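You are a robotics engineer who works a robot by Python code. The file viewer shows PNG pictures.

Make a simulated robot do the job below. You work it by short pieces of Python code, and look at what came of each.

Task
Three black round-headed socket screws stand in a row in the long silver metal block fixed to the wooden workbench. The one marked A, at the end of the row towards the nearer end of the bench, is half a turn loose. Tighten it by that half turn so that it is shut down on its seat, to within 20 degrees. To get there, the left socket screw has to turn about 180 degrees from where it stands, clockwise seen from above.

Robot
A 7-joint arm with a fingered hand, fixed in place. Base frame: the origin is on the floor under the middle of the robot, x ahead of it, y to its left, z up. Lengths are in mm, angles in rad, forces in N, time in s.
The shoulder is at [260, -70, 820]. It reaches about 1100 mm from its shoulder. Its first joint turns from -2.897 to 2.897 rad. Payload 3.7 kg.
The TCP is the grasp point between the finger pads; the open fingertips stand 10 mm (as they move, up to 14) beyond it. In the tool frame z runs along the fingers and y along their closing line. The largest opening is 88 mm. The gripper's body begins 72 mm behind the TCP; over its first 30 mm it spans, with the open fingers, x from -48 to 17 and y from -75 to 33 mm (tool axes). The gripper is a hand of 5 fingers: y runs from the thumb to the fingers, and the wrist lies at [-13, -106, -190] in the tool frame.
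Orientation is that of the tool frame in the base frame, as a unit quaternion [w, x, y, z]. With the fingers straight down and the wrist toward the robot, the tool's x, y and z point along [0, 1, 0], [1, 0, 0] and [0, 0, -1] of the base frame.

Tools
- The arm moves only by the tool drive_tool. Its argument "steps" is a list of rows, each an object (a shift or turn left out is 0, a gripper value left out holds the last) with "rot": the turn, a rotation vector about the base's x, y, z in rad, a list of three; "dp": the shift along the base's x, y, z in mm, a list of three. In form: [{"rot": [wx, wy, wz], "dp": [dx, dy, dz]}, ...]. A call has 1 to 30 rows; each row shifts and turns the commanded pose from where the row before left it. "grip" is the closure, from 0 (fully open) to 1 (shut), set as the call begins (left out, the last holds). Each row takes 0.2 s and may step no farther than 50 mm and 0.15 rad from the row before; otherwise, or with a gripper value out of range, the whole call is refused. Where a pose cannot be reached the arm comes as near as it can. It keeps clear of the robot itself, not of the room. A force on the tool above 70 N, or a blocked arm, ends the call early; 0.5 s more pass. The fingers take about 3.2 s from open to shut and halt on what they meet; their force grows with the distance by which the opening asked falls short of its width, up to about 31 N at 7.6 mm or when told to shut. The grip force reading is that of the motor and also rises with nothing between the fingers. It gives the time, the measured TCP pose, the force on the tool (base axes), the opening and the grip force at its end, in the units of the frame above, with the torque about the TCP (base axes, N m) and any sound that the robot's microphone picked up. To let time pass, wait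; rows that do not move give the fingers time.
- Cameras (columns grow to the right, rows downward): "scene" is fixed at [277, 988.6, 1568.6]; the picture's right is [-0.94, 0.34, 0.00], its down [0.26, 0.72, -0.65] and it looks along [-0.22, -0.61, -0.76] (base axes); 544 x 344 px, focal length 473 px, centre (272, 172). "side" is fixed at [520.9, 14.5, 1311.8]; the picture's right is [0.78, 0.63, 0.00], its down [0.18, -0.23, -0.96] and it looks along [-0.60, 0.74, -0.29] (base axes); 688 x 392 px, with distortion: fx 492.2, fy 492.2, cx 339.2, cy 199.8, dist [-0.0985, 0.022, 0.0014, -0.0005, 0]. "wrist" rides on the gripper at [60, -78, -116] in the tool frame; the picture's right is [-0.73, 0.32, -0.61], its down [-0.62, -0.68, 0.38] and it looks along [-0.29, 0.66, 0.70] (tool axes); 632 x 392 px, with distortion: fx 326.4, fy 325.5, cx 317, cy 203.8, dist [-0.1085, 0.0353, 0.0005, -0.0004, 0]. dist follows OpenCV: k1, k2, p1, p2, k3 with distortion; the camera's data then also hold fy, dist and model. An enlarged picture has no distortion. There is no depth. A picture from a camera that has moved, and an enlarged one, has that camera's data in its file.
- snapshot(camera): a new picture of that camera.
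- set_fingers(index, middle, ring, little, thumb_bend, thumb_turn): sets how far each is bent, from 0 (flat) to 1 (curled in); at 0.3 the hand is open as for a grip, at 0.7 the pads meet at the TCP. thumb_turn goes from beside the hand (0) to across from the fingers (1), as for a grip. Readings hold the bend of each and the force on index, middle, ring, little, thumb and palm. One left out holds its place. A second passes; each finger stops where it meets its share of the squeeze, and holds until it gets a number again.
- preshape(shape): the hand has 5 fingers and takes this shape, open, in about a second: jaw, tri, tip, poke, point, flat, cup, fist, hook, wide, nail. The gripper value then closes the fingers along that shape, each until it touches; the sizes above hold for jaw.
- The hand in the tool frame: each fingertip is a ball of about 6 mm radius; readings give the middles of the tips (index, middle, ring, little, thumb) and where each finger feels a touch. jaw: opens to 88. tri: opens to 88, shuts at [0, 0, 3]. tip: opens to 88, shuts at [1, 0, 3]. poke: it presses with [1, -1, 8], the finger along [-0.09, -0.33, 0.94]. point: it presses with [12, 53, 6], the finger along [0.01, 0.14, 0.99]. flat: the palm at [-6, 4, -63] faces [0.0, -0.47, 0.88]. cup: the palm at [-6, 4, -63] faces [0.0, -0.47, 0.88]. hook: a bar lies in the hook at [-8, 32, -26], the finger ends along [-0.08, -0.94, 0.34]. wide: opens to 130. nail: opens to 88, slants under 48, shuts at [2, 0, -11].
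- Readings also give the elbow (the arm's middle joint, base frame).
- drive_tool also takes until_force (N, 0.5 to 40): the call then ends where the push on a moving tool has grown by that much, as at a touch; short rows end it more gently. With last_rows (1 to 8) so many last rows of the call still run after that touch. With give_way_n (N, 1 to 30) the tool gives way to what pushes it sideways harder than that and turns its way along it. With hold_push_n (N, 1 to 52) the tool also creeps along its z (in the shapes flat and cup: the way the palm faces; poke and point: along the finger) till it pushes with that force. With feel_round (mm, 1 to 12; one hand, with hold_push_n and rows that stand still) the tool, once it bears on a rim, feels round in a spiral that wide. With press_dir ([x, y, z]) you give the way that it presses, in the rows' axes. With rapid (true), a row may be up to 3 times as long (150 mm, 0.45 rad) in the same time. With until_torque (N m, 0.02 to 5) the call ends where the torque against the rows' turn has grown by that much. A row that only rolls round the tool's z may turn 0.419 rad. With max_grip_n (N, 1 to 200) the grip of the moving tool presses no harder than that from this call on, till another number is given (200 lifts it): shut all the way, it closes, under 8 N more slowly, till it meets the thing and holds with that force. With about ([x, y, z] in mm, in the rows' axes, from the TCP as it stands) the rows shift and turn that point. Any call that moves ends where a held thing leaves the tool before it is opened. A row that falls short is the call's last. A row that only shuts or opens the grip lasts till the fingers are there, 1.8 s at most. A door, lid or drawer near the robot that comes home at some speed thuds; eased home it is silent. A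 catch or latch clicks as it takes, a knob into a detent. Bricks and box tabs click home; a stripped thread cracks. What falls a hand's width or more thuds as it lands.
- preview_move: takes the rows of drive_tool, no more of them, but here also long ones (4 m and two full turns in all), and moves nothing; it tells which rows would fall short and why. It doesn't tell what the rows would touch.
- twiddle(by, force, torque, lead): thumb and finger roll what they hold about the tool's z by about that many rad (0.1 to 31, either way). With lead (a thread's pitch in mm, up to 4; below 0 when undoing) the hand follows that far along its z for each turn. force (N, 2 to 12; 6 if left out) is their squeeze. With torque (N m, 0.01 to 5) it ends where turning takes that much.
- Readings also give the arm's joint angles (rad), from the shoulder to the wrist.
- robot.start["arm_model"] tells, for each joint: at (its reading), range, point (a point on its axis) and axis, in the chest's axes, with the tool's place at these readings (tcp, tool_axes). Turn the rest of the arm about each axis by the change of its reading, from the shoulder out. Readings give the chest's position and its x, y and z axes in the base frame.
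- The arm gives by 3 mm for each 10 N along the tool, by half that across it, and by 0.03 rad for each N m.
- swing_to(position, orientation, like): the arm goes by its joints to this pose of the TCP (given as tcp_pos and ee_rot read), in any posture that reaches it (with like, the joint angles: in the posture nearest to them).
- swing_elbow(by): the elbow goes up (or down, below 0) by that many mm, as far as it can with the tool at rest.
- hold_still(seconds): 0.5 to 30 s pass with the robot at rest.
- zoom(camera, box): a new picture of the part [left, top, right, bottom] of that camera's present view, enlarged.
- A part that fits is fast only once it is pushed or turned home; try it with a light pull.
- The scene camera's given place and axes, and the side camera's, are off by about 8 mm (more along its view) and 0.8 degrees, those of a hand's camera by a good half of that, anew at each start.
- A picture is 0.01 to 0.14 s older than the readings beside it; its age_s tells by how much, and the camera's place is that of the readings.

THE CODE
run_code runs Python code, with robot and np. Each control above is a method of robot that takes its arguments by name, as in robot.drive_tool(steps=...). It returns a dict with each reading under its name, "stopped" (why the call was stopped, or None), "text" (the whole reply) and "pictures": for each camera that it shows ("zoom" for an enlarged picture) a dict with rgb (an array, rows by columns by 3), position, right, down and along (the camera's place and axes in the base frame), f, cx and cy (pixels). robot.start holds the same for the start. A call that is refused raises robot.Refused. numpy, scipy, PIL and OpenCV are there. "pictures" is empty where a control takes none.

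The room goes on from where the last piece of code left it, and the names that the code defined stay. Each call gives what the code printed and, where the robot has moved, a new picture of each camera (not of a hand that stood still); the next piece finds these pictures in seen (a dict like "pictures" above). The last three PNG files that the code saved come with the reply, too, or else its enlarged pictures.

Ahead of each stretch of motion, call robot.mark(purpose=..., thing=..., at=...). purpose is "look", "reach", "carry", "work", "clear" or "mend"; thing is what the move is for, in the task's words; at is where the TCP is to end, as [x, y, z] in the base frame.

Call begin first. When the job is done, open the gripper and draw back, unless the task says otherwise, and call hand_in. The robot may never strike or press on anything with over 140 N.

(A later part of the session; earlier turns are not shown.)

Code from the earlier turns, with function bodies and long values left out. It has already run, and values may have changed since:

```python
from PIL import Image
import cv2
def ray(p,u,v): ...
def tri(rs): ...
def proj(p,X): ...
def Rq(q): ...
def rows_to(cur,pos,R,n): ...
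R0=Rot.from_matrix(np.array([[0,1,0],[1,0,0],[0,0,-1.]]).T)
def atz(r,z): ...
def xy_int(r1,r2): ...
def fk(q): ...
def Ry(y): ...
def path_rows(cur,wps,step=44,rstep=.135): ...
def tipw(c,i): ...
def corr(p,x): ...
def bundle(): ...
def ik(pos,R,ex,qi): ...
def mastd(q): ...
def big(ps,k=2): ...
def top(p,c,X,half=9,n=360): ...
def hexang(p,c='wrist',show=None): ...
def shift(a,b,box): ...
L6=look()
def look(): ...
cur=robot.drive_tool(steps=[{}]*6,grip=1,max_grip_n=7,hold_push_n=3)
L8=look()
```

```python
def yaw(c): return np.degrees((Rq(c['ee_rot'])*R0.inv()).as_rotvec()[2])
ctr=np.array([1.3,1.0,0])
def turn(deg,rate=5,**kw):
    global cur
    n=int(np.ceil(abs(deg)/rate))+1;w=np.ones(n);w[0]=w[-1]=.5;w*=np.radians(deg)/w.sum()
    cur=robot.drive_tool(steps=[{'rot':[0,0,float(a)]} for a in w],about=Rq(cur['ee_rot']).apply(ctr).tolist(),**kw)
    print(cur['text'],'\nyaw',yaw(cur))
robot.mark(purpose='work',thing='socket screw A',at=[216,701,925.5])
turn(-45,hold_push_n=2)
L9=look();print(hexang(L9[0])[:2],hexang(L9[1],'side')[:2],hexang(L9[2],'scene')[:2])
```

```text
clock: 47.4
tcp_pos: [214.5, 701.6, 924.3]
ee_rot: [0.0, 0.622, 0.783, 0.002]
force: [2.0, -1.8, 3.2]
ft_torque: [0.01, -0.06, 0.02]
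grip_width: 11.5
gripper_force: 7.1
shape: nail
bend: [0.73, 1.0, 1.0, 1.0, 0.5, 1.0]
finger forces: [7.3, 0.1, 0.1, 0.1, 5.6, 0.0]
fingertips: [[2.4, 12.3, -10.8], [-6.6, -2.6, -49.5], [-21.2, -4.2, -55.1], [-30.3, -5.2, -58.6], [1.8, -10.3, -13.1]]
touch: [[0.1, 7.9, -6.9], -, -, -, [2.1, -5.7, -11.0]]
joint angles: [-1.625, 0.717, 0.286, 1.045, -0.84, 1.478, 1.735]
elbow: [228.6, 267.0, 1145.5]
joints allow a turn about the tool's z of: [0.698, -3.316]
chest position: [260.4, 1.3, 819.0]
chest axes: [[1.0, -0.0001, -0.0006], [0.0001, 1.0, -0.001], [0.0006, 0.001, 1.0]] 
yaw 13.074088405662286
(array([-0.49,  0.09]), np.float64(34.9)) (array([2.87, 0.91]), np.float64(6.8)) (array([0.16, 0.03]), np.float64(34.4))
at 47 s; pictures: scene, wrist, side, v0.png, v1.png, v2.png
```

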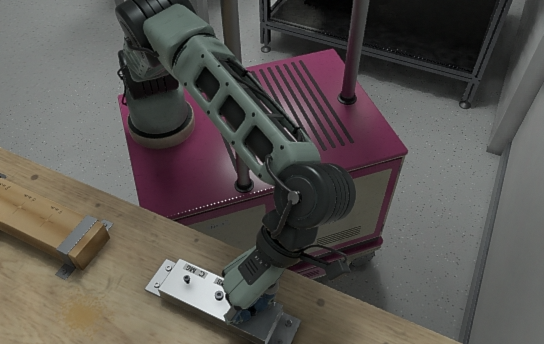

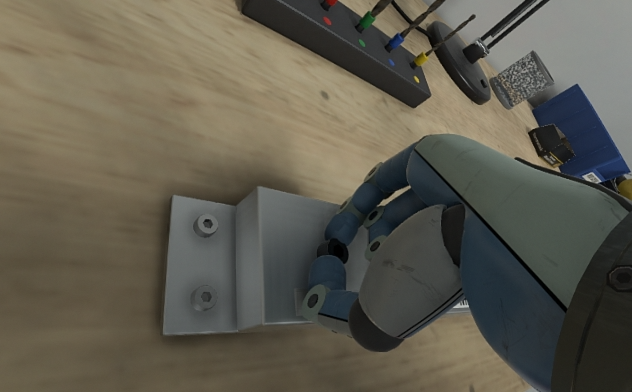

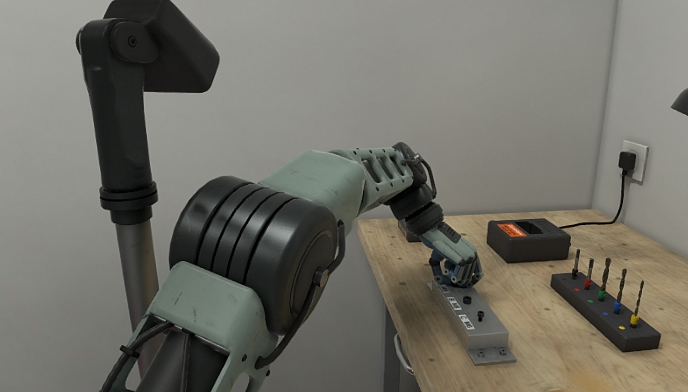

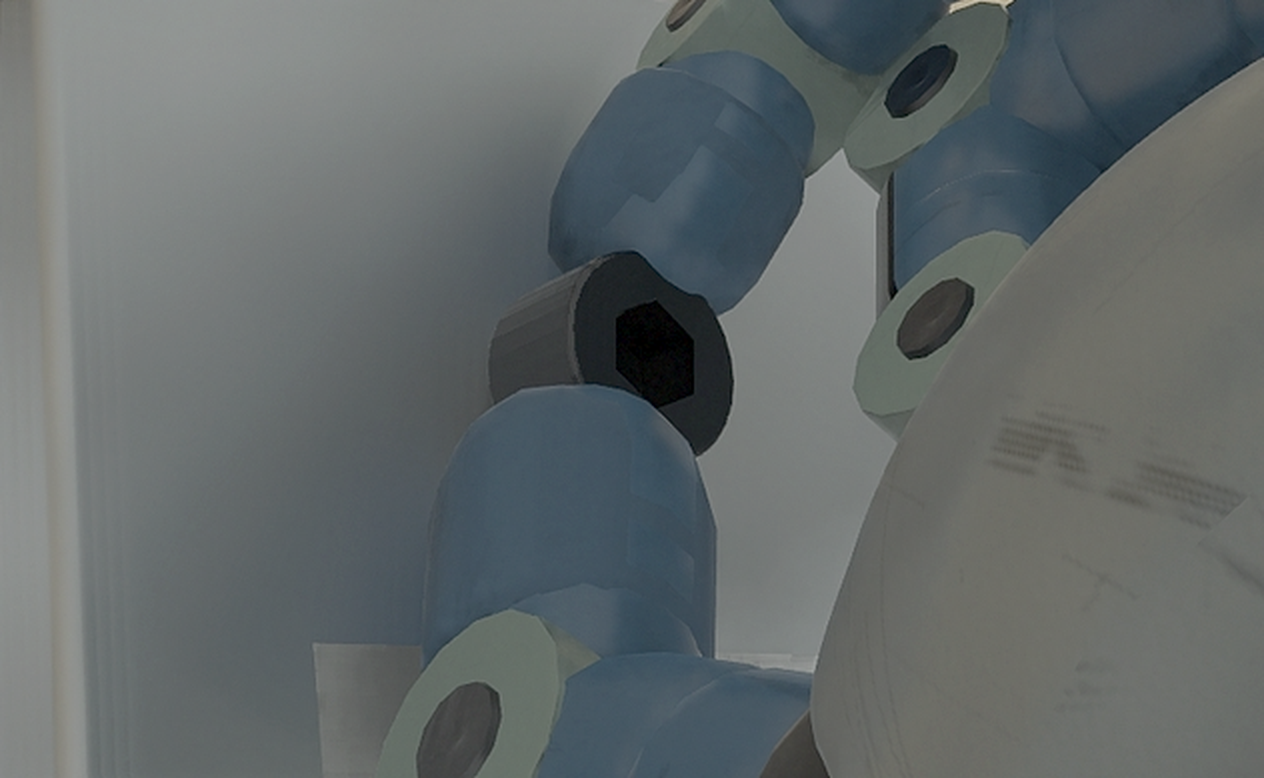

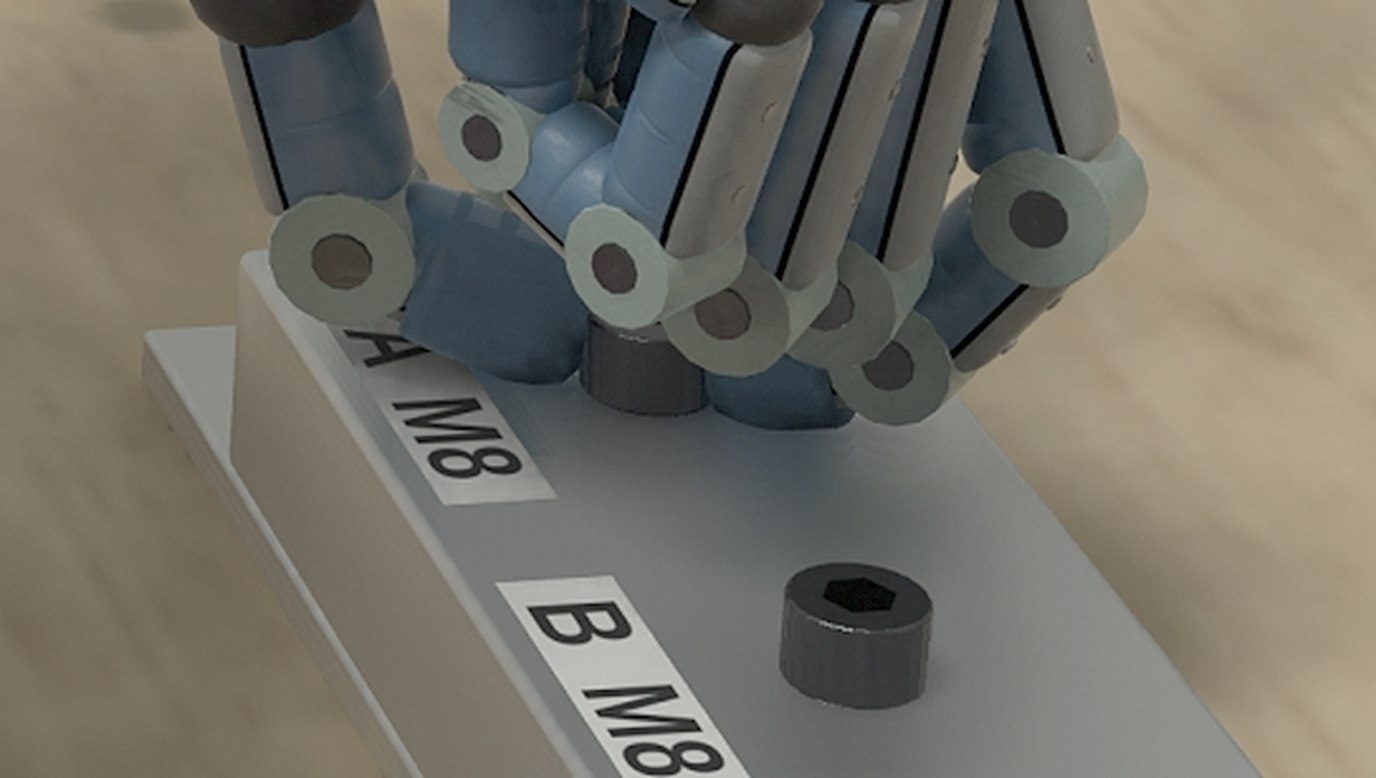

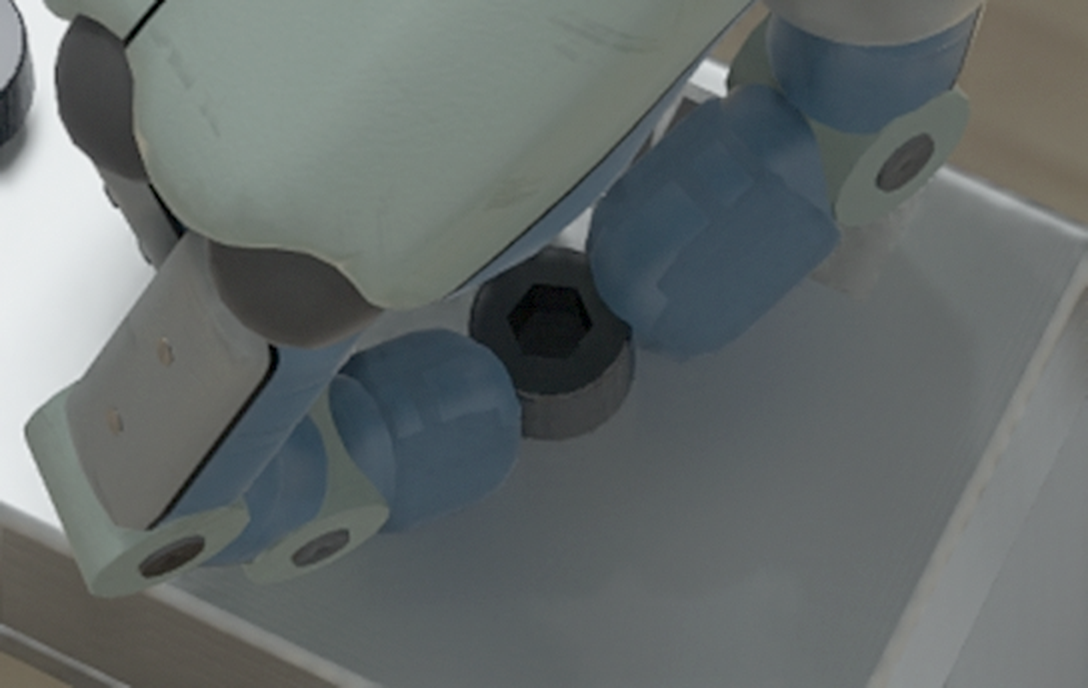

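```python
ctr=np.array([1.5,1.0,0])
def back_rows(deg,lift=.8):
    n=int(np.ceil(deg/8))+1;w=np.ones(n);w[0]=w[-1]=.5;w*=np.radians(deg)/w.sum()
    return [{'rot':[0,0,float(a)],'dp':[0,0,lift if i==0 else 0]} for i,a in enumerate(w)]
r=robot.preview_move(steps=back_rows(112)+[{'rot':[0,0,-.14]}]*14);print(r['text'])
if 'every row' in r['text']:
    robot.mark(purpose='mend',thing='socket screw A',at=[217.8,702,926])
    cur=robot.drive_tool(steps=[{}],grip=0.77);print(cur['grip_width'],cur['force'],cur['fingertips'])
    cur=robot.drive_tool(steps=back_rows(112,1.2),about=Rq(cur['ee_rot']).apply(ctr).tolist());print(cur['text'],yaw(cur))
    L10=look();print(hexang(L10[0])[:2],hexang(L10[1],'side')[:2],hexang(L10[2],'scene')[:2])
```

```text
every row is in reach
fingertips at the last pose, as now bent (base frame): [[225.0, 707.0, 936.0], [214.0, 695.0, 974.0], [215.0, 680.0, 980.0], [216.0, 671.0, 984.0], [204.0, 702.0, 938.0]]
19.9 [-0.1, 0.1, 0.5] [[2.0, 15.8, -12.0], [-6.6, -2.6, -49.5], [-21.2, -4.2, -55.1], [-30.3, -5.2, -58.6], [0.9, -14.0, -12.7]]
clock: 52.0
tcp_pos: [217.4, 703.7, 926.2]
ee_rot: [-0.001, -0.303, 0.953, 0.0]
force: [-0.9, 0.1, 1.3]
ft_torque: [-0.01, 0.02, -0.02]
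grip_width: 20.3
gripper_force: 0.1
shape: nail
bend: [0.71, 0.93, 0.95, 0.96, 0.5, 1.0]
finger forces: [1.0, 0.1, 0.1, 0.0, 0.1, 0.0]
fingertips: [[2.2, 15.9, -10.1], [-7.4, -3.6, -40.2], [-20.4, -6.0, -46.7], [-29.5, -7.1, -51.9], [0.8, -16.5, -11.2]]
touch: [[5.6, 13.9, -4.6], -, -, -, -]
joint angles: [-0.937, 0.817, 1.141, 1.288, -0.585, 0.836, -0.241]
elbow: [436.9, 233.4, 1124.3]
joints allow a turn about the tool's z of: [2.618, -1.396]
chest position: [260.6, 1.3, 818.9]
chest axes: [[1.0, -0.0001, -0.0009], [0.0001, 1.0, -0.001], [0.0009, 0.001, 1.0]] 125.27538134491537
(array([1.34, 0.91]), np.float64(34.7)) (array([-2.4 , -1.63]), np.float64(2.8)) (array([-1.57,  0.4 ]), np.float64(13.4))
at 52 s; pictures: scene, wrist, side, v0.png, v1.png, v2.png
```

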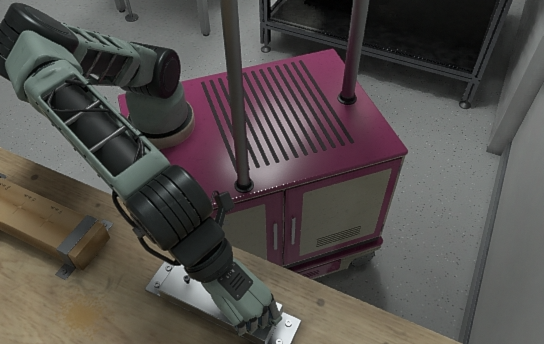

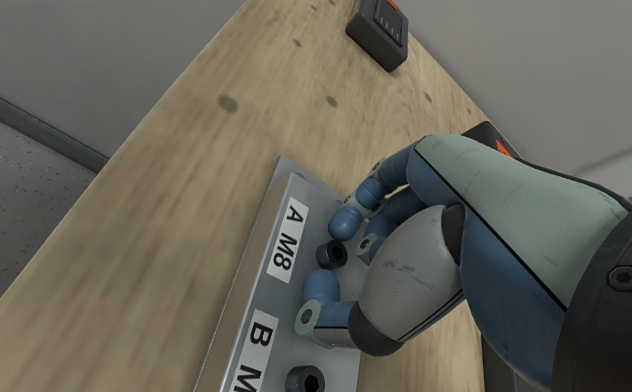

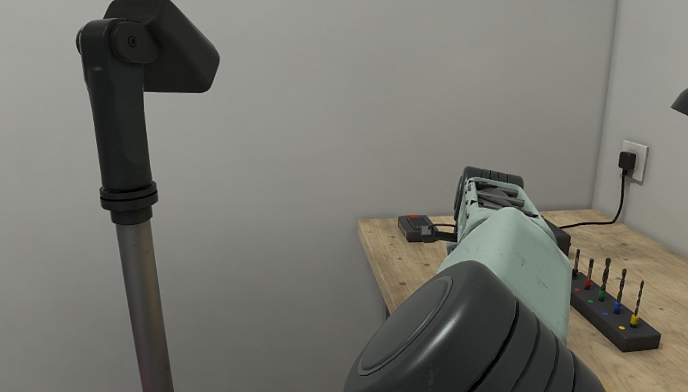

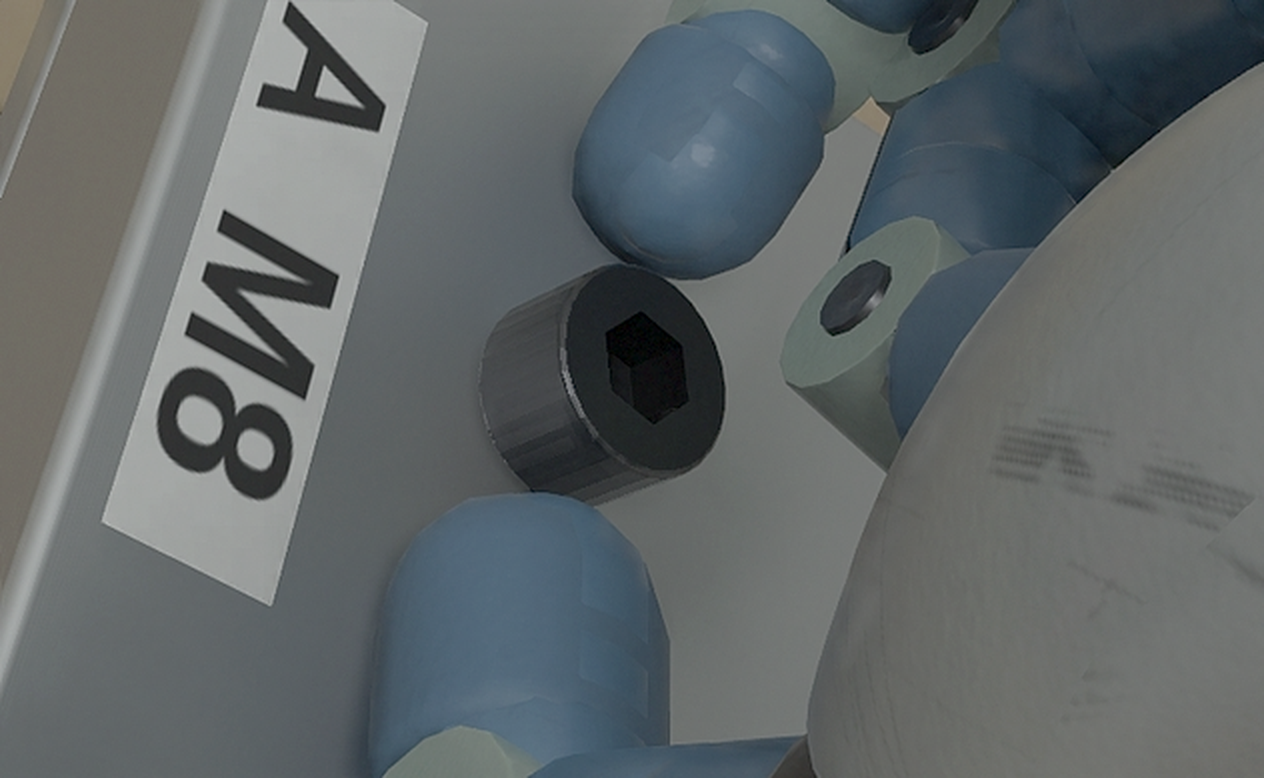

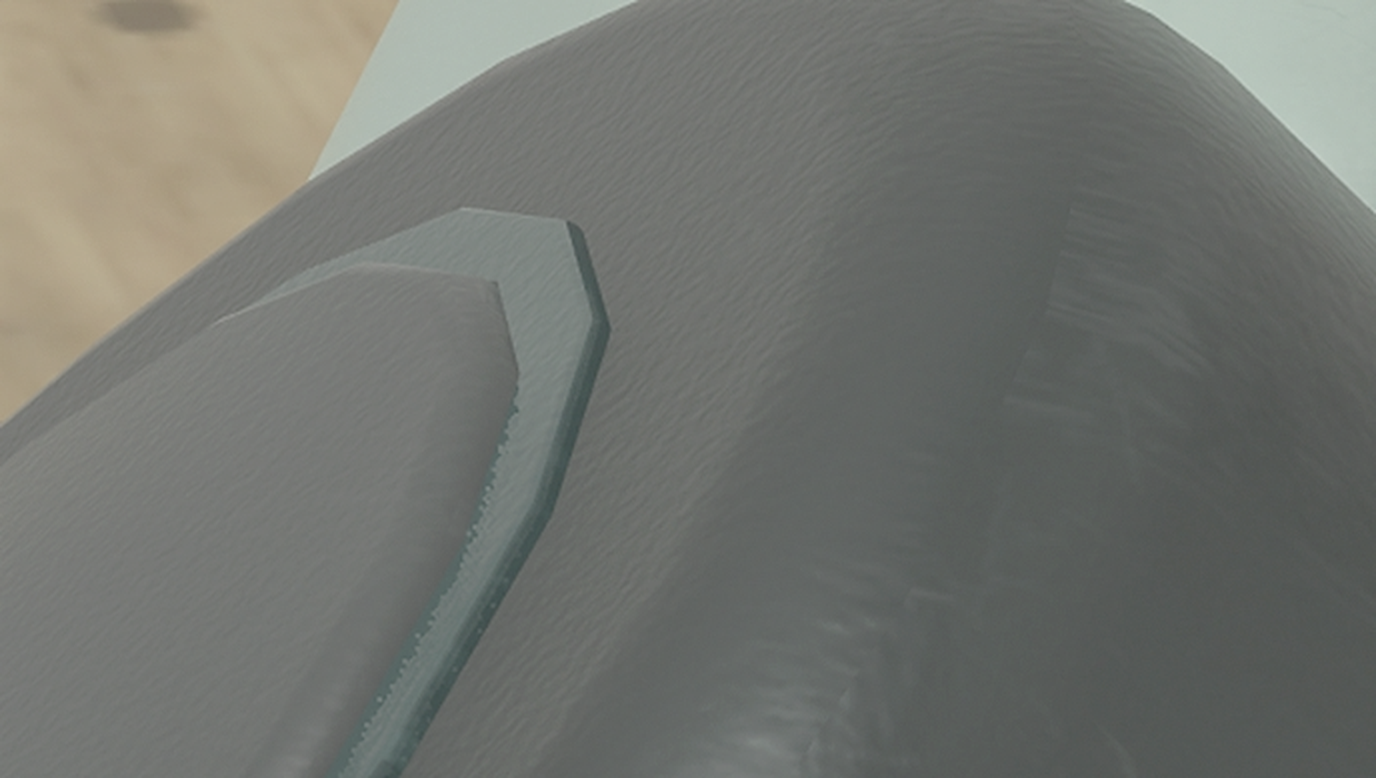

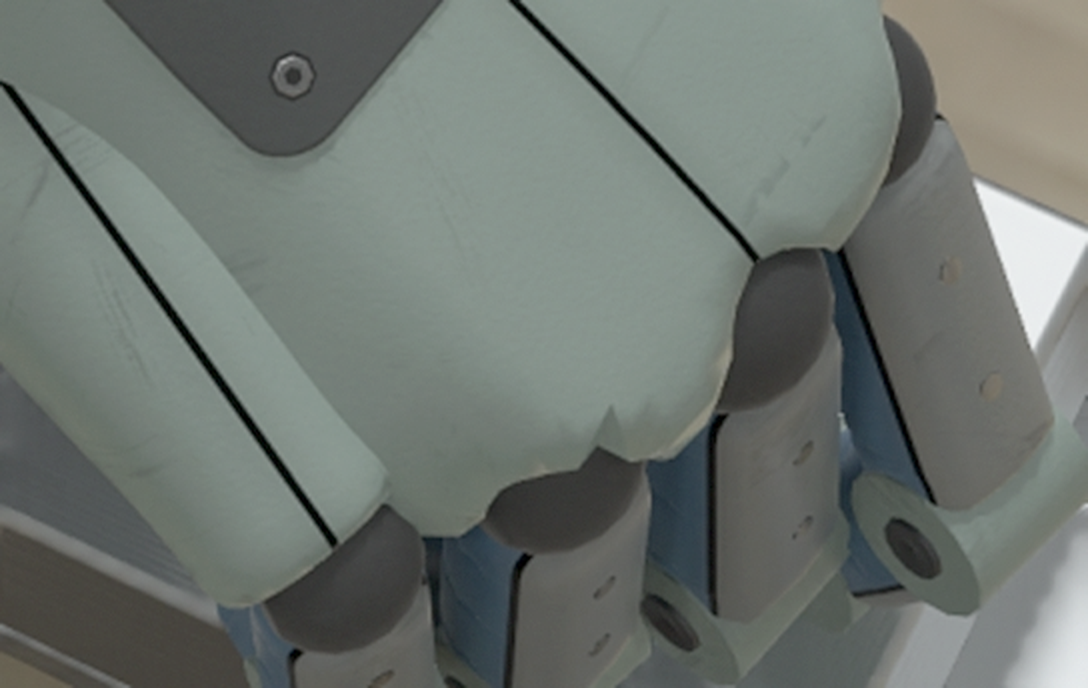

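```python
def look1():
    w=robot.zoom(camera='wrist',box=[265,205,405,305])['pictures']['zoom']
    c,a,im=hexang(w);print('hex',c,a)
    g=(255*(w['rgb']/255.)**.65).astype('uint8');g=cv2.resize(g,(877,540),interpolation=cv2.INTER_CUBIC)
    Image.fromarray(np.hstack([g,im])).save('v0.png');return w
robot.mark(purpose='work',thing='socket screw A',at=[217.8,702,925.5])
cur=robot.drive_tool(steps=[{}]*2,grip=1,max_grip_n=7,hold_push_n=3)
print(cur['text'])
cur=robot.drive_tool(steps=[{}]*3,grip=1,max_grip_n=16,hold_push_n=3)
print(cur['text'])
w11=look1()
```

```text
clock: 53.9
tcp_pos: [216.3, 704.0, 924.5]
ee_rot: [-0.001, -0.302, 0.953, 0.001]
force: [-0.9, 3.5, 3.5]
mean force: [-1.06, 3.0, 3.25]
ft_torque: [0.0, -0.01, -0.01]
grip_width: 10.9
gripper_force: 7.2
shape: nail
bend: [0.74, 1.0, 1.0, 1.0, 0.5, 1.0]
finger forces: [8.8, 0.0, 0.0, 0.0, 3.8, 0.0]
fingertips: [[3.5, 9.7, -10.7], [-7.1, -1.8, -48.8], [-22.4, -5.4, -52.3], [-30.6, -5.8, -57.9], [2.5, -10.6, -13.0]]
touch: [[1.5, 6.5, -7.0], -, -, -, [0.9, -6.9, -11.8]]
joint angles: [-0.937, 0.815, 1.14, 1.29, -0.585, 0.833, -0.237]
elbow: [438.7, 234.1, 1127.3]
joints allow a turn about the tool's z of: [2.618, -1.396]
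chest position: [260.6, 1.4, 819.0]
chest axes: [[1.0, 0.0, -0.0008], [0.0, 1.0, -0.0011], [0.0008, 0.0011, 1.0]]
clock: 54.8
tcp_pos: [214.4, 702.6, 925.7]
ee_rot: [-0.002, -0.302, 0.953, 0.002]
force: [-3.8, 1.1, 4.4]
mean force: [-1.76, 1.75, 3.54]
ft_torque: [0.04, 0.03, 0.09]
grip_width: 8.5
gripper_force: 15.9
shape: nail
bend: [0.73, 1.0, 1.0, 1.0, 0.5, 1.0]
finger forces: [24.9, 0.0, 0.1, 0.0, 13.6, 0.0]
fingertips: [[2.3, 9.8, -9.4], [-7.1, -1.8, -48.8], [-20.8, -4.0, -55.5], [-30.8, -4.6, -59.2], [0.6, -11.0, -11.7]]
touch: [[0.8, 6.1, -4.8], -, -, -, [-1.7, -6.9, -8.1]]
joint angles: [-0.937, 0.815, 1.141, 1.29, -0.583, 0.833, -0.239]
elbow: [438.7, 234.1, 1127.3]
joints allow a turn about the tool's z of: [2.618, -1.396]
chest position: [260.5, 1.2, 819.0]
chest axes: [[1.0, 0.0001, -0.0007], [-0.0001, 1.0, -0.0009], [0.0007, 0.0009, 1.0]]
hex [0.66 1.31] 31.9
at 55 s; pictures: scene, wrist, side, v0.png
```

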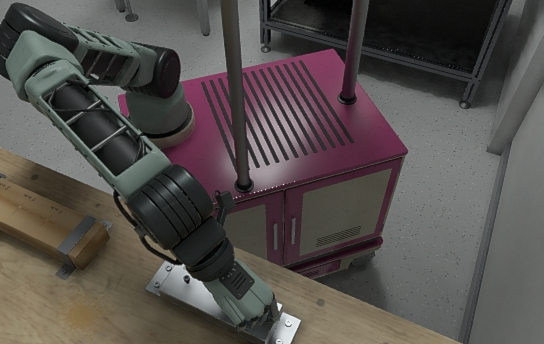

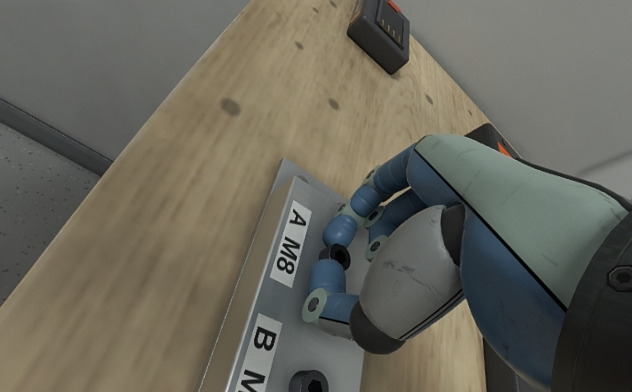

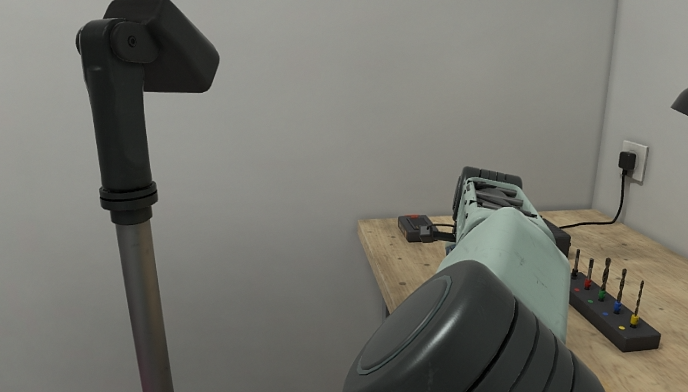

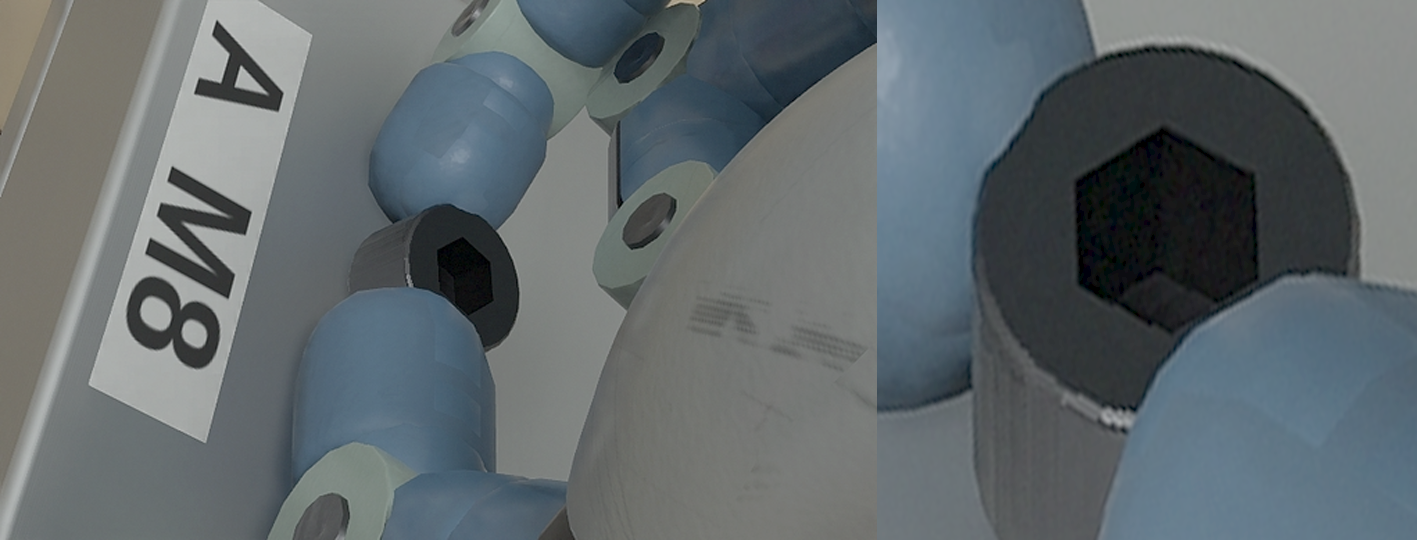

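```python
def turn(deg,rate=5,sh=(0,0,0),**kw):
    global cur
    n=int(np.ceil(abs(deg)/rate))+1;w=np.ones(n);w[0]=w[-1]=.5;w*=np.radians(deg)/w.sum()
    R=Rq(cur['ee_rot']);d=R.apply(sh)
    rows=[{'rot':[0,0,float(a)],'dp':(d/2 if i<2 else d*0).tolist()} for i,a in enumerate(w)]
    cur=robot.drive_tool(steps=rows,about=R.apply(ctr).tolist(),**kw)
    print(cur['text'],'\nyaw',yaw(cur),'F tool',Rq(cur['ee_rot']).inv().apply(cur['force']).round(1))
ctr=np.array([1.5,.5,0])
robot.mark(purpose='work',thing='socket screw A',at=[217.5,702,925.5])
turn(-25,sh=(-.9,.4,0),hold_push_n=3)
w12=look1()
```

```text
clock: 56.4
tcp_pos: [215.8, 703.8, 925.4]
ee_rot: [-0.002, -0.091, 0.996, -0.001]
force: [-1.5, 2.3, 1.2]
ft_torque: [0.02, -0.01, 0.01]
grip_width: 8.0
gripper_force: 16.2
shape: nail
bend: [0.74, 1.0, 1.0, 1.0, 0.5, 1.0]
finger forces: [17.7, 0.0, 0.1, 0.0, 13.0, 0.1]
fingertips: [[2.3, 9.8, -9.4], [-7.1, -1.8, -48.8], [-20.8, -4.0, -55.5], [-30.8, -4.6, -59.2], [2.7, -10.8, -11.3]]
touch: [[0.8, 5.4, -6.8], -, -, -, [0.0, -6.4, -8.0]]
joint angles: [-1.073, 0.646, 0.857, 1.374, -0.654, 0.709, 0.279]
elbow: [376.9, 210.7, 1178.7]
joints allow a turn about the tool's z of: [2.094, -1.745]
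chest position: [260.5, 1.3, 819.0]
chest axes: [[1.0, -0.0001, -0.0006], [0.0001, 1.0, -0.001], [0.0006, 0.001, 1.0]] 
yaw 100.44053668864753 F tool [ 1.1  2.5 -1.2]
hex [1.82 1.41] 11.7
at 56 s; pictures: scene, wrist, side, v0.png
```

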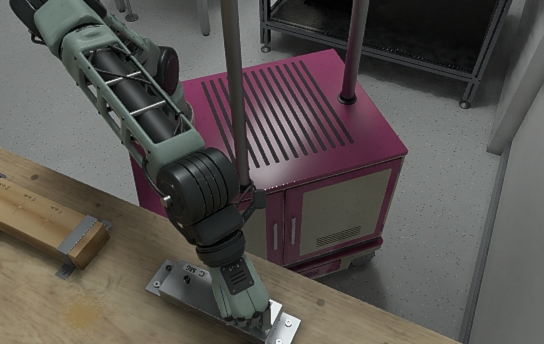

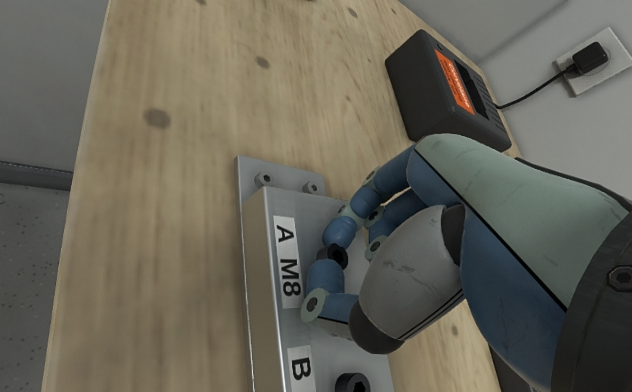

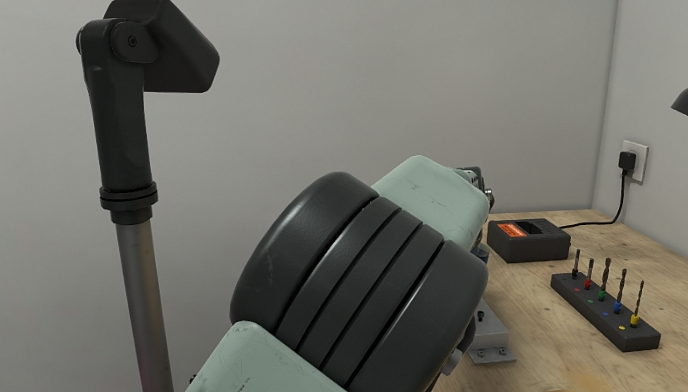

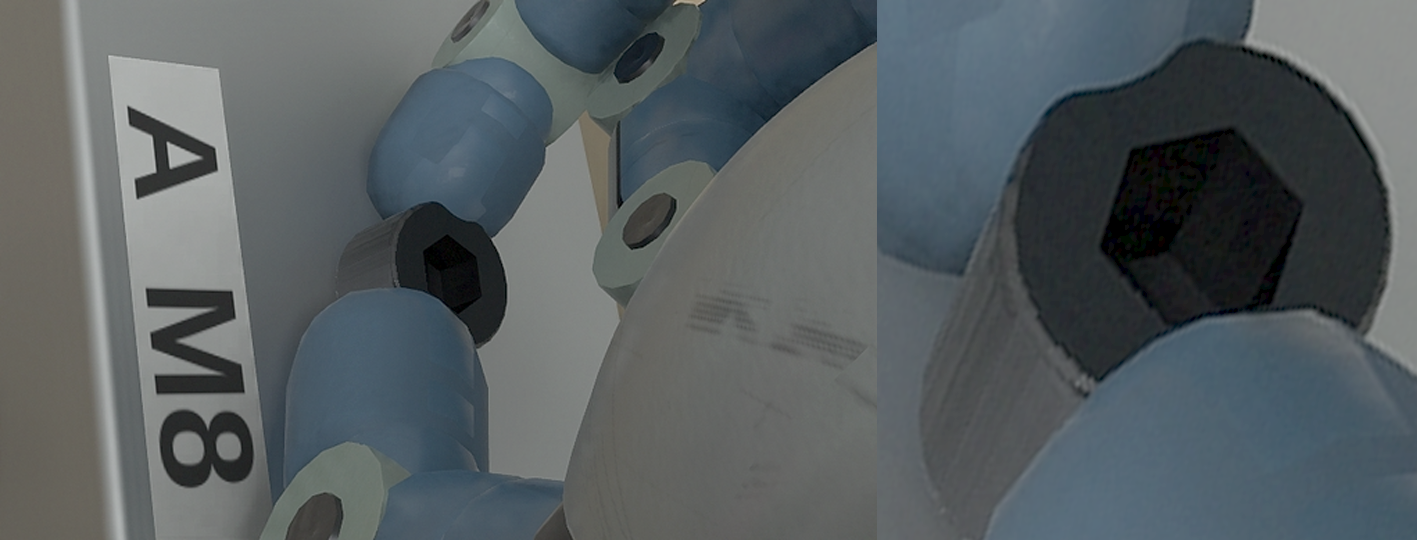

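```python
total=33.3;last=11.7
def track(w,exp):
    global total,last
    a=hexang(w)[1];d=(last-a-exp/2+30)%60-30+exp/2
    total+=d;last=a;print('turned',round(d,1),'of',exp,'total',round(total,1));return d
ctr=np.array([1.5,0,0])
turn(-42,sh=(-.2,.2,0),hold_push_n=3)
w13=look1();d=track(w13,42)
if d>28 and cur['grip_width']>6.5:
    turn(-42,hold_push_n=3)
    w14=look1();d=track(w14,42)
```

```text
clock: 59.0
tcp_pos: [217.0, 704.6, 924.5]
ee_rot: [0.0, 0.278, 0.961, -0.001]
force: [-0.9, 4.3, 4.1]
ft_torque: [-0.01, 0.02, 0.04]
grip_width: 7.9
gripper_force: 15.7
shape: nail
bend: [0.74, 1.0, 1.0, 1.0, 0.5, 1.0]
finger forces: [17.9, 0.0, 0.0, 0.0, 13.0, 0.0]
fingertips: [[3.3, 8.5, -9.9], [-7.1, -1.8, -48.8], [-20.8, -4.0, -55.5], [-30.8, -4.6, -59.2], [2.5, -11.9, -11.7]]
touch: [[1.2, 5.9, -5.8], -, -, -, [0.9, -7.1, -7.9]]
joint angles: [-1.436, 0.567, 0.426, 1.333, -0.84, 0.929, 1.14]
elbow: [281.5, 214.4, 1194.0]
joints allow a turn about the tool's z of: [1.396, -2.443]
chest position: [260.4, 1.4, 819.0]
chest axes: [[1.0, 0.0, -0.0006], [0.0, 1.0, -0.0011], [0.0006, 0.0011, 1.0]] 
yaw 57.73157090322032 F tool [ 3.1  3.1 -4.1]
hex [ 0.87 -0.02] 30.9
turned 40.8 of 42 total 74.1
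clock: 61.4
tcp_pos: [217.1, 703.0, 924.8]
ee_rot: [0.0, 0.602, 0.798, 0.001]
force: [-0.5, 4.3, 2.9]
ft_torque: [-0.03, -0.01, 0.02]
grip_width: 7.6
gripper_force: 15.7
shape: nail
bend: [0.74, 1.0, 1.0, 1.0, 0.5, 1.0]
finger forces: [16.5, 0.1, 0.1, 0.1, 15.1, 0.1]
fingertips: [[3.3, 8.5, -9.9], [-7.1, -1.8, -48.8], [-20.8, -4.0, -55.5], [-30.8, -4.6, -59.2], [2.5, -11.9, -11.7]]
touch: [[1.2, 6.1, -5.5], -, -, -, [0.8, -6.9, -7.4]]
joint angles: [-1.644, 0.698, 0.232, 1.07, -0.806, 1.422, 1.682]
elbow: [222.9, 261.3, 1150.5]
joints allow a turn about the tool's z of: [0.698, -3.316]
chest position: [260.4, 1.5, 819.0]
chest axes: [[1.0, -0.0001, -0.0006], [0.0001, 1.0, -0.0012], [0.0006, 0.0012, 1.0]] 
yaw 15.939215457606084 F tool [ 4.3  0.7 -2.9]
hex [-1.85 -0.81] 50.3
turned 40.6 of 42 total 114.7
at 62 s; pictures: scene, wrist, side, v0.png
```

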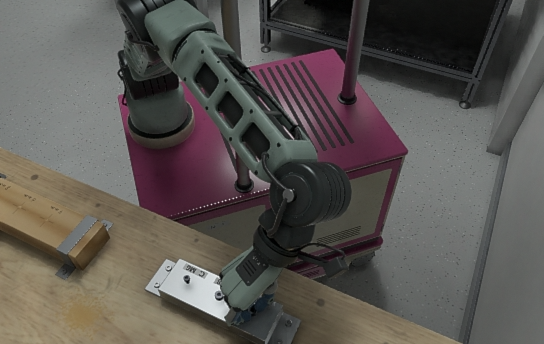

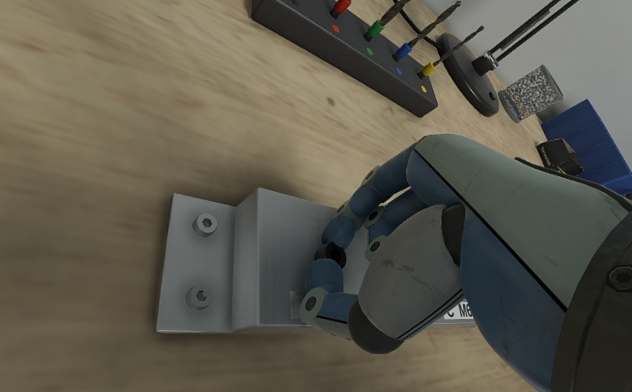

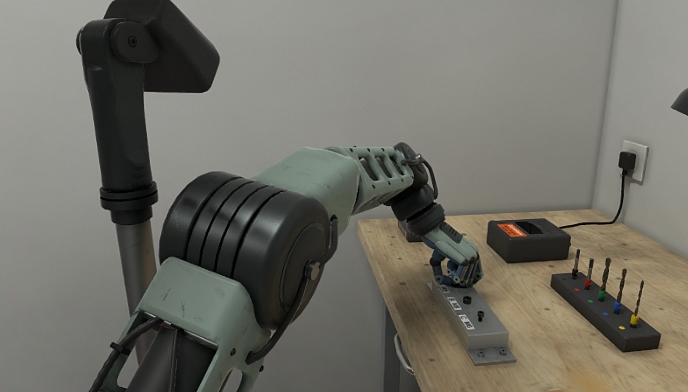

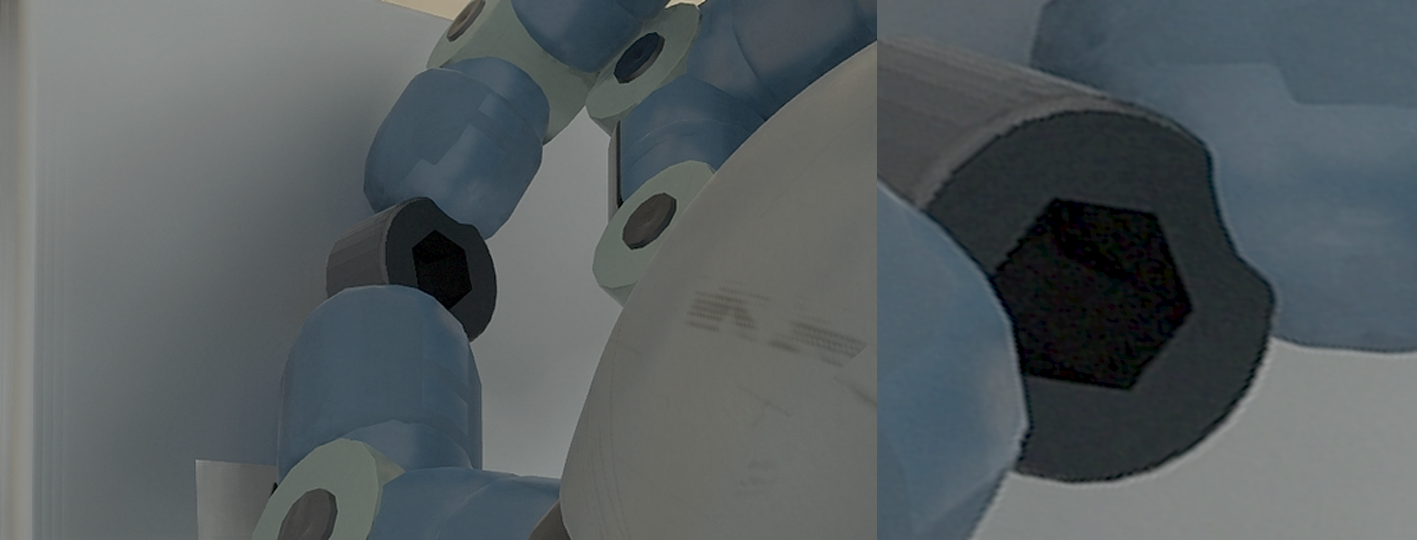

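```python
robot.mark(purpose='work',thing='socket screw A',at=[217.5,702.5,926])
cur=robot.drive_tool(steps=[{}],grip=0.77);print(cur['tcp_pos'],cur['grip_width'],cur['force'],cur['fingertips'])
ctr=np.array([1.5,0,0])
cur=robot.drive_tool(steps=back_rows(82,1.2),about=Rq(cur['ee_rot']).apply(ctr).tolist());print(cur['text'],yaw(cur))
w15=look1();track(w15,0)
```

```text
[217.3, 703.0, 924.7] 23.5 [-0.9, 0.4, 1.1] [[1.0, 19.4, -11.3], [-7.3, -3.9, -40.7], [-20.9, -6.5, -47.6], [-31.1, -7.2, -53.7], [2.8, -17.7, -12.0]]
clock: 66.5
tcp_pos: [216.9, 703.2, 926.5]
ee_rot: [0.002, -0.068, 0.998, 0.001]
force: [-0.5, 0.6, -0.5]
ft_torque: [0.01, 0.02, 0.02]
grip_width: 21.8
gripper_force: 0.1
shape: nail
bend: [0.71, 0.93, 0.95, 0.97, 0.5, 1.0]
finger forces: [0.2, 0.0, 0.1, 0.1, 0.0, 0.0]
fingertips: [[1.9, 16.0, -11.0], [-7.1, -3.1, -40.3], [-20.9, -5.3, -46.4], [-29.8, -7.4, -53.3], [2.8, -17.7, -12.0]]
joint angles: [-1.119, 0.614, 0.775, 1.384, -0.628, 0.688, 0.312]
elbow: [361.0, 205.2, 1186.2]
joints allow a turn about the tool's z of: [2.094, -1.745]
chest position: [260.5, 1.3, 819.0]
chest axes: [[1.0, 0.0, -0.0008], [0.0, 1.0, -0.001], [0.0008, 0.001, 1.0]] 97.79561194280421
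hex [1.34 0.26] 48.7
turned 1.6 of 0 total 116.3
at 66 s; pictures: scene, wrist, side, v0.png
```

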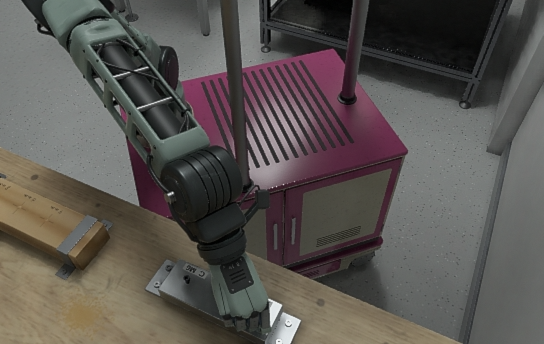

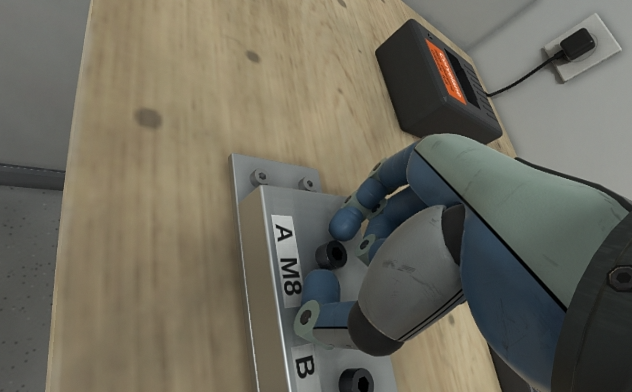

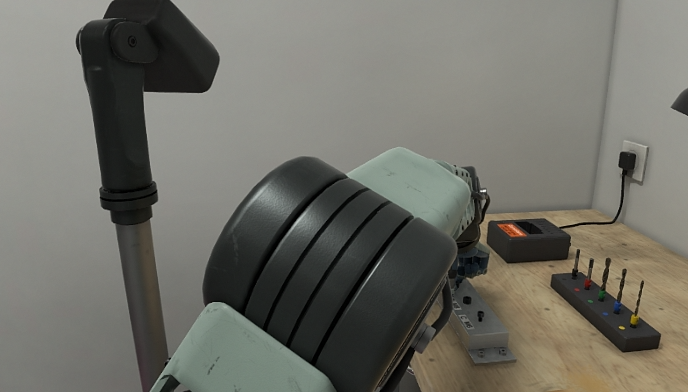

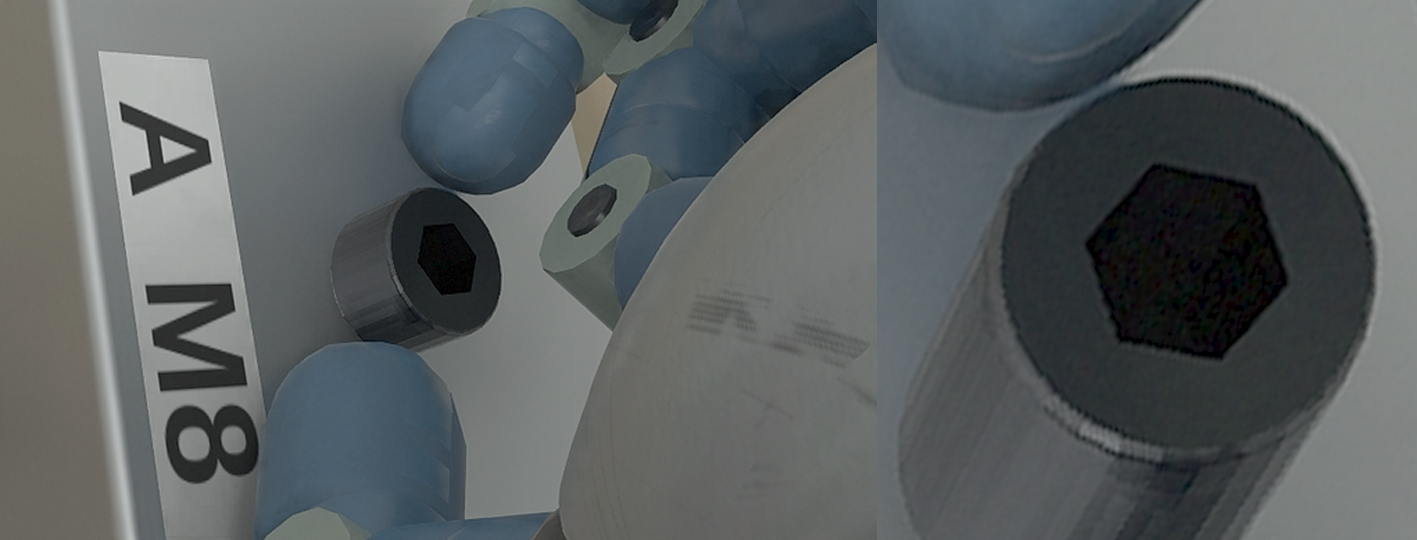

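```python
robot.mark(purpose='work',thing='socket screw A',at=[217,702.5,925])
d=Rq(cur['ee_rot']).apply([-.4,0,.5])
cur=robot.drive_tool(steps=[{'dp':d.tolist()},{}],grip=1,max_grip_n=7,hold_push_n=3)
print(cur['tcp_pos'],cur['force'],cur['grip_width'],cur['gripper_force'],cur.get('touch'))
cur=robot.drive_tool(steps=[{}]*3,grip=1,max_grip_n=16,hold_push_n=3)
print(cur['tcp_pos'],cur['force'],cur['grip_width'],cur['gripper_force'],cur.get('touch'))
w16=look1();track(w16,0)
if cur['grip_width']>7 and np.linalg.norm(cur['force'][:2])<7:
    turn(-42,hold_push_n=3)
    w17=look1();track(w17,42)
```

```text
[217.9, 704.9, 925.6] [-0.6, 3.2, 3.3] 9.7 7.2 [[2.6, 5.7, -6.8], None, None, None, [3.3, -7.1, -8.8]]
[216.8, 703.7, 926.0] [-1.3, 1.8, 1.8] 8.7 16.4 [[0.5, 6.3, -6.0], None, None, None, [0.5, -7.2, -8.1]]
hex [1.37 0.35] 49.6
turned -0.9 of 0 total 115.4
clock: 72.0
tcp_pos: [216.5, 703.3, 925.3]
ee_rot: [-0.001, 0.294, 0.956, -0.001]
force: [0.5, -0.7, 3.0]
ft_torque: [0.03, 0.01, 0.01]
grip_width: 8.5
gripper_force: 15.9
shape: nail
bend: [0.74, 1.0, 1.0, 1.0, 0.5, 1.0]
finger forces: [15.5, 0.0, 0.0, 0.0, 15.9, 0.1]
fingertips: [[4.6, 9.0, -9.7], [-7.7, -2.1, -49.1], [-20.7, -3.1, -54.9], [-31.0, -5.5, -58.4], [3.1, -10.7, -12.6]]
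touch: [[2.7, 5.7, -5.7], -, -, -, [2.2, -6.9, -6.9]]
joint angles: [-1.478, 0.562, 0.363, 1.328, -0.808, 0.93, 1.155]
elbow: [269.5, 210.9, 1193.7]
joints allow a turn about the tool's z of: [1.396, -2.618]
chest position: [260.4, 1.2, 819.0]
chest axes: [[1.0, -0.0001, -0.0006], [0.0001, 1.0, -0.0009], [0.0006, 0.0009, 1.0]] 
yaw 55.81135039544705 F tool [-0.8 -0.3 -3. ]
hex [-0.04 -0.43] 1.9
turned 47.7 of 42 total 163.1
at 72 s; pictures: scene, wrist, side, v0.png
```

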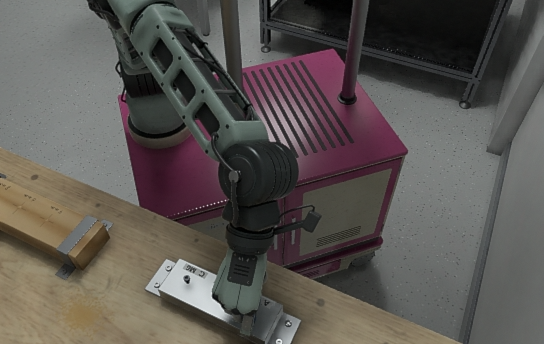

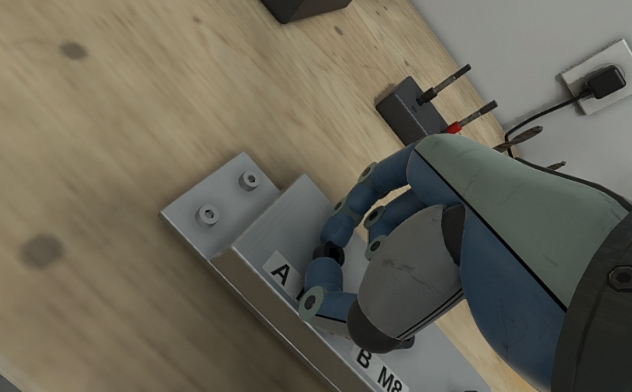

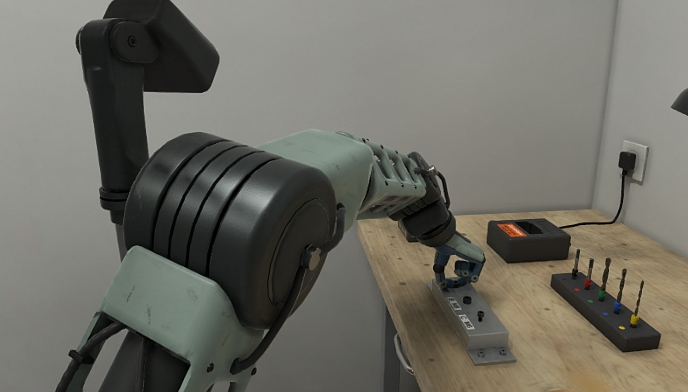

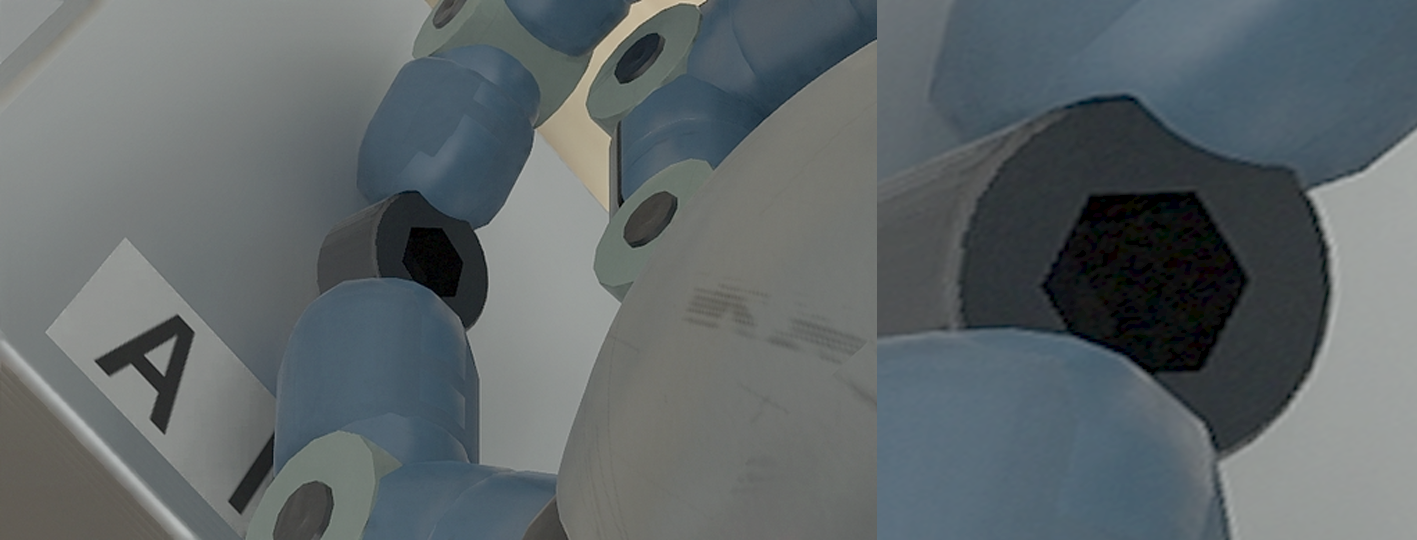

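```python
ctr=np.array([2.2,0,0])
turn(-28,rate=2.5,hold_push_n=3,until_torque=0.2)
w18=look1();track(w18,28)
```

```text
clock: 75.0
tcp_pos: [216.9, 701.4, 926.4]
ee_rot: [-0.002, 0.514, 0.858, -0.002]
force: [1.8, 2.2, 3.8]
ft_torque: [0.04, -0.03, 0.02]
grip_width: 8.0
gripper_force: 16.5
shape: nail
bend: [0.74, 1.0, 1.0, 1.0, 0.5, 1.0]
finger forces: [16.5, 0.0, 0.0, 0.0, 13.3, 0.0]
fingertips: [[4.6, 9.0, -9.7], [-7.7, -2.1, -49.1], [-20.7, -3.1, -54.9], [-31.0, -5.5, -58.4], [2.2, -11.2, -12.0]]
touch: [[3.2, 5.8, -5.8], -, -, -, [3.1, -6.6, -8.3]]
joint angles: [-1.625, 0.641, 0.229, 1.169, -0.801, 1.257, 1.531]
elbow: [232.5, 240.6, 1169.6]
joints allow a turn about the tool's z of: [0.873, -2.967]
chest position: [260.4, 1.4, 819.0]
chest axes: [[1.0, 0.0, -0.0006], [0.0, 1.0, -0.0011], [0.0006, 0.0011, 1.0]] 
yaw 28.151006305880777 F tool [ 1.1  2.6 -3.8]
hex [-2.07 -1.3 ] 44.7
turned 17.2 of 28 total 180.3
at 75 s; pictures: scene, wrist, side, v0.png
```

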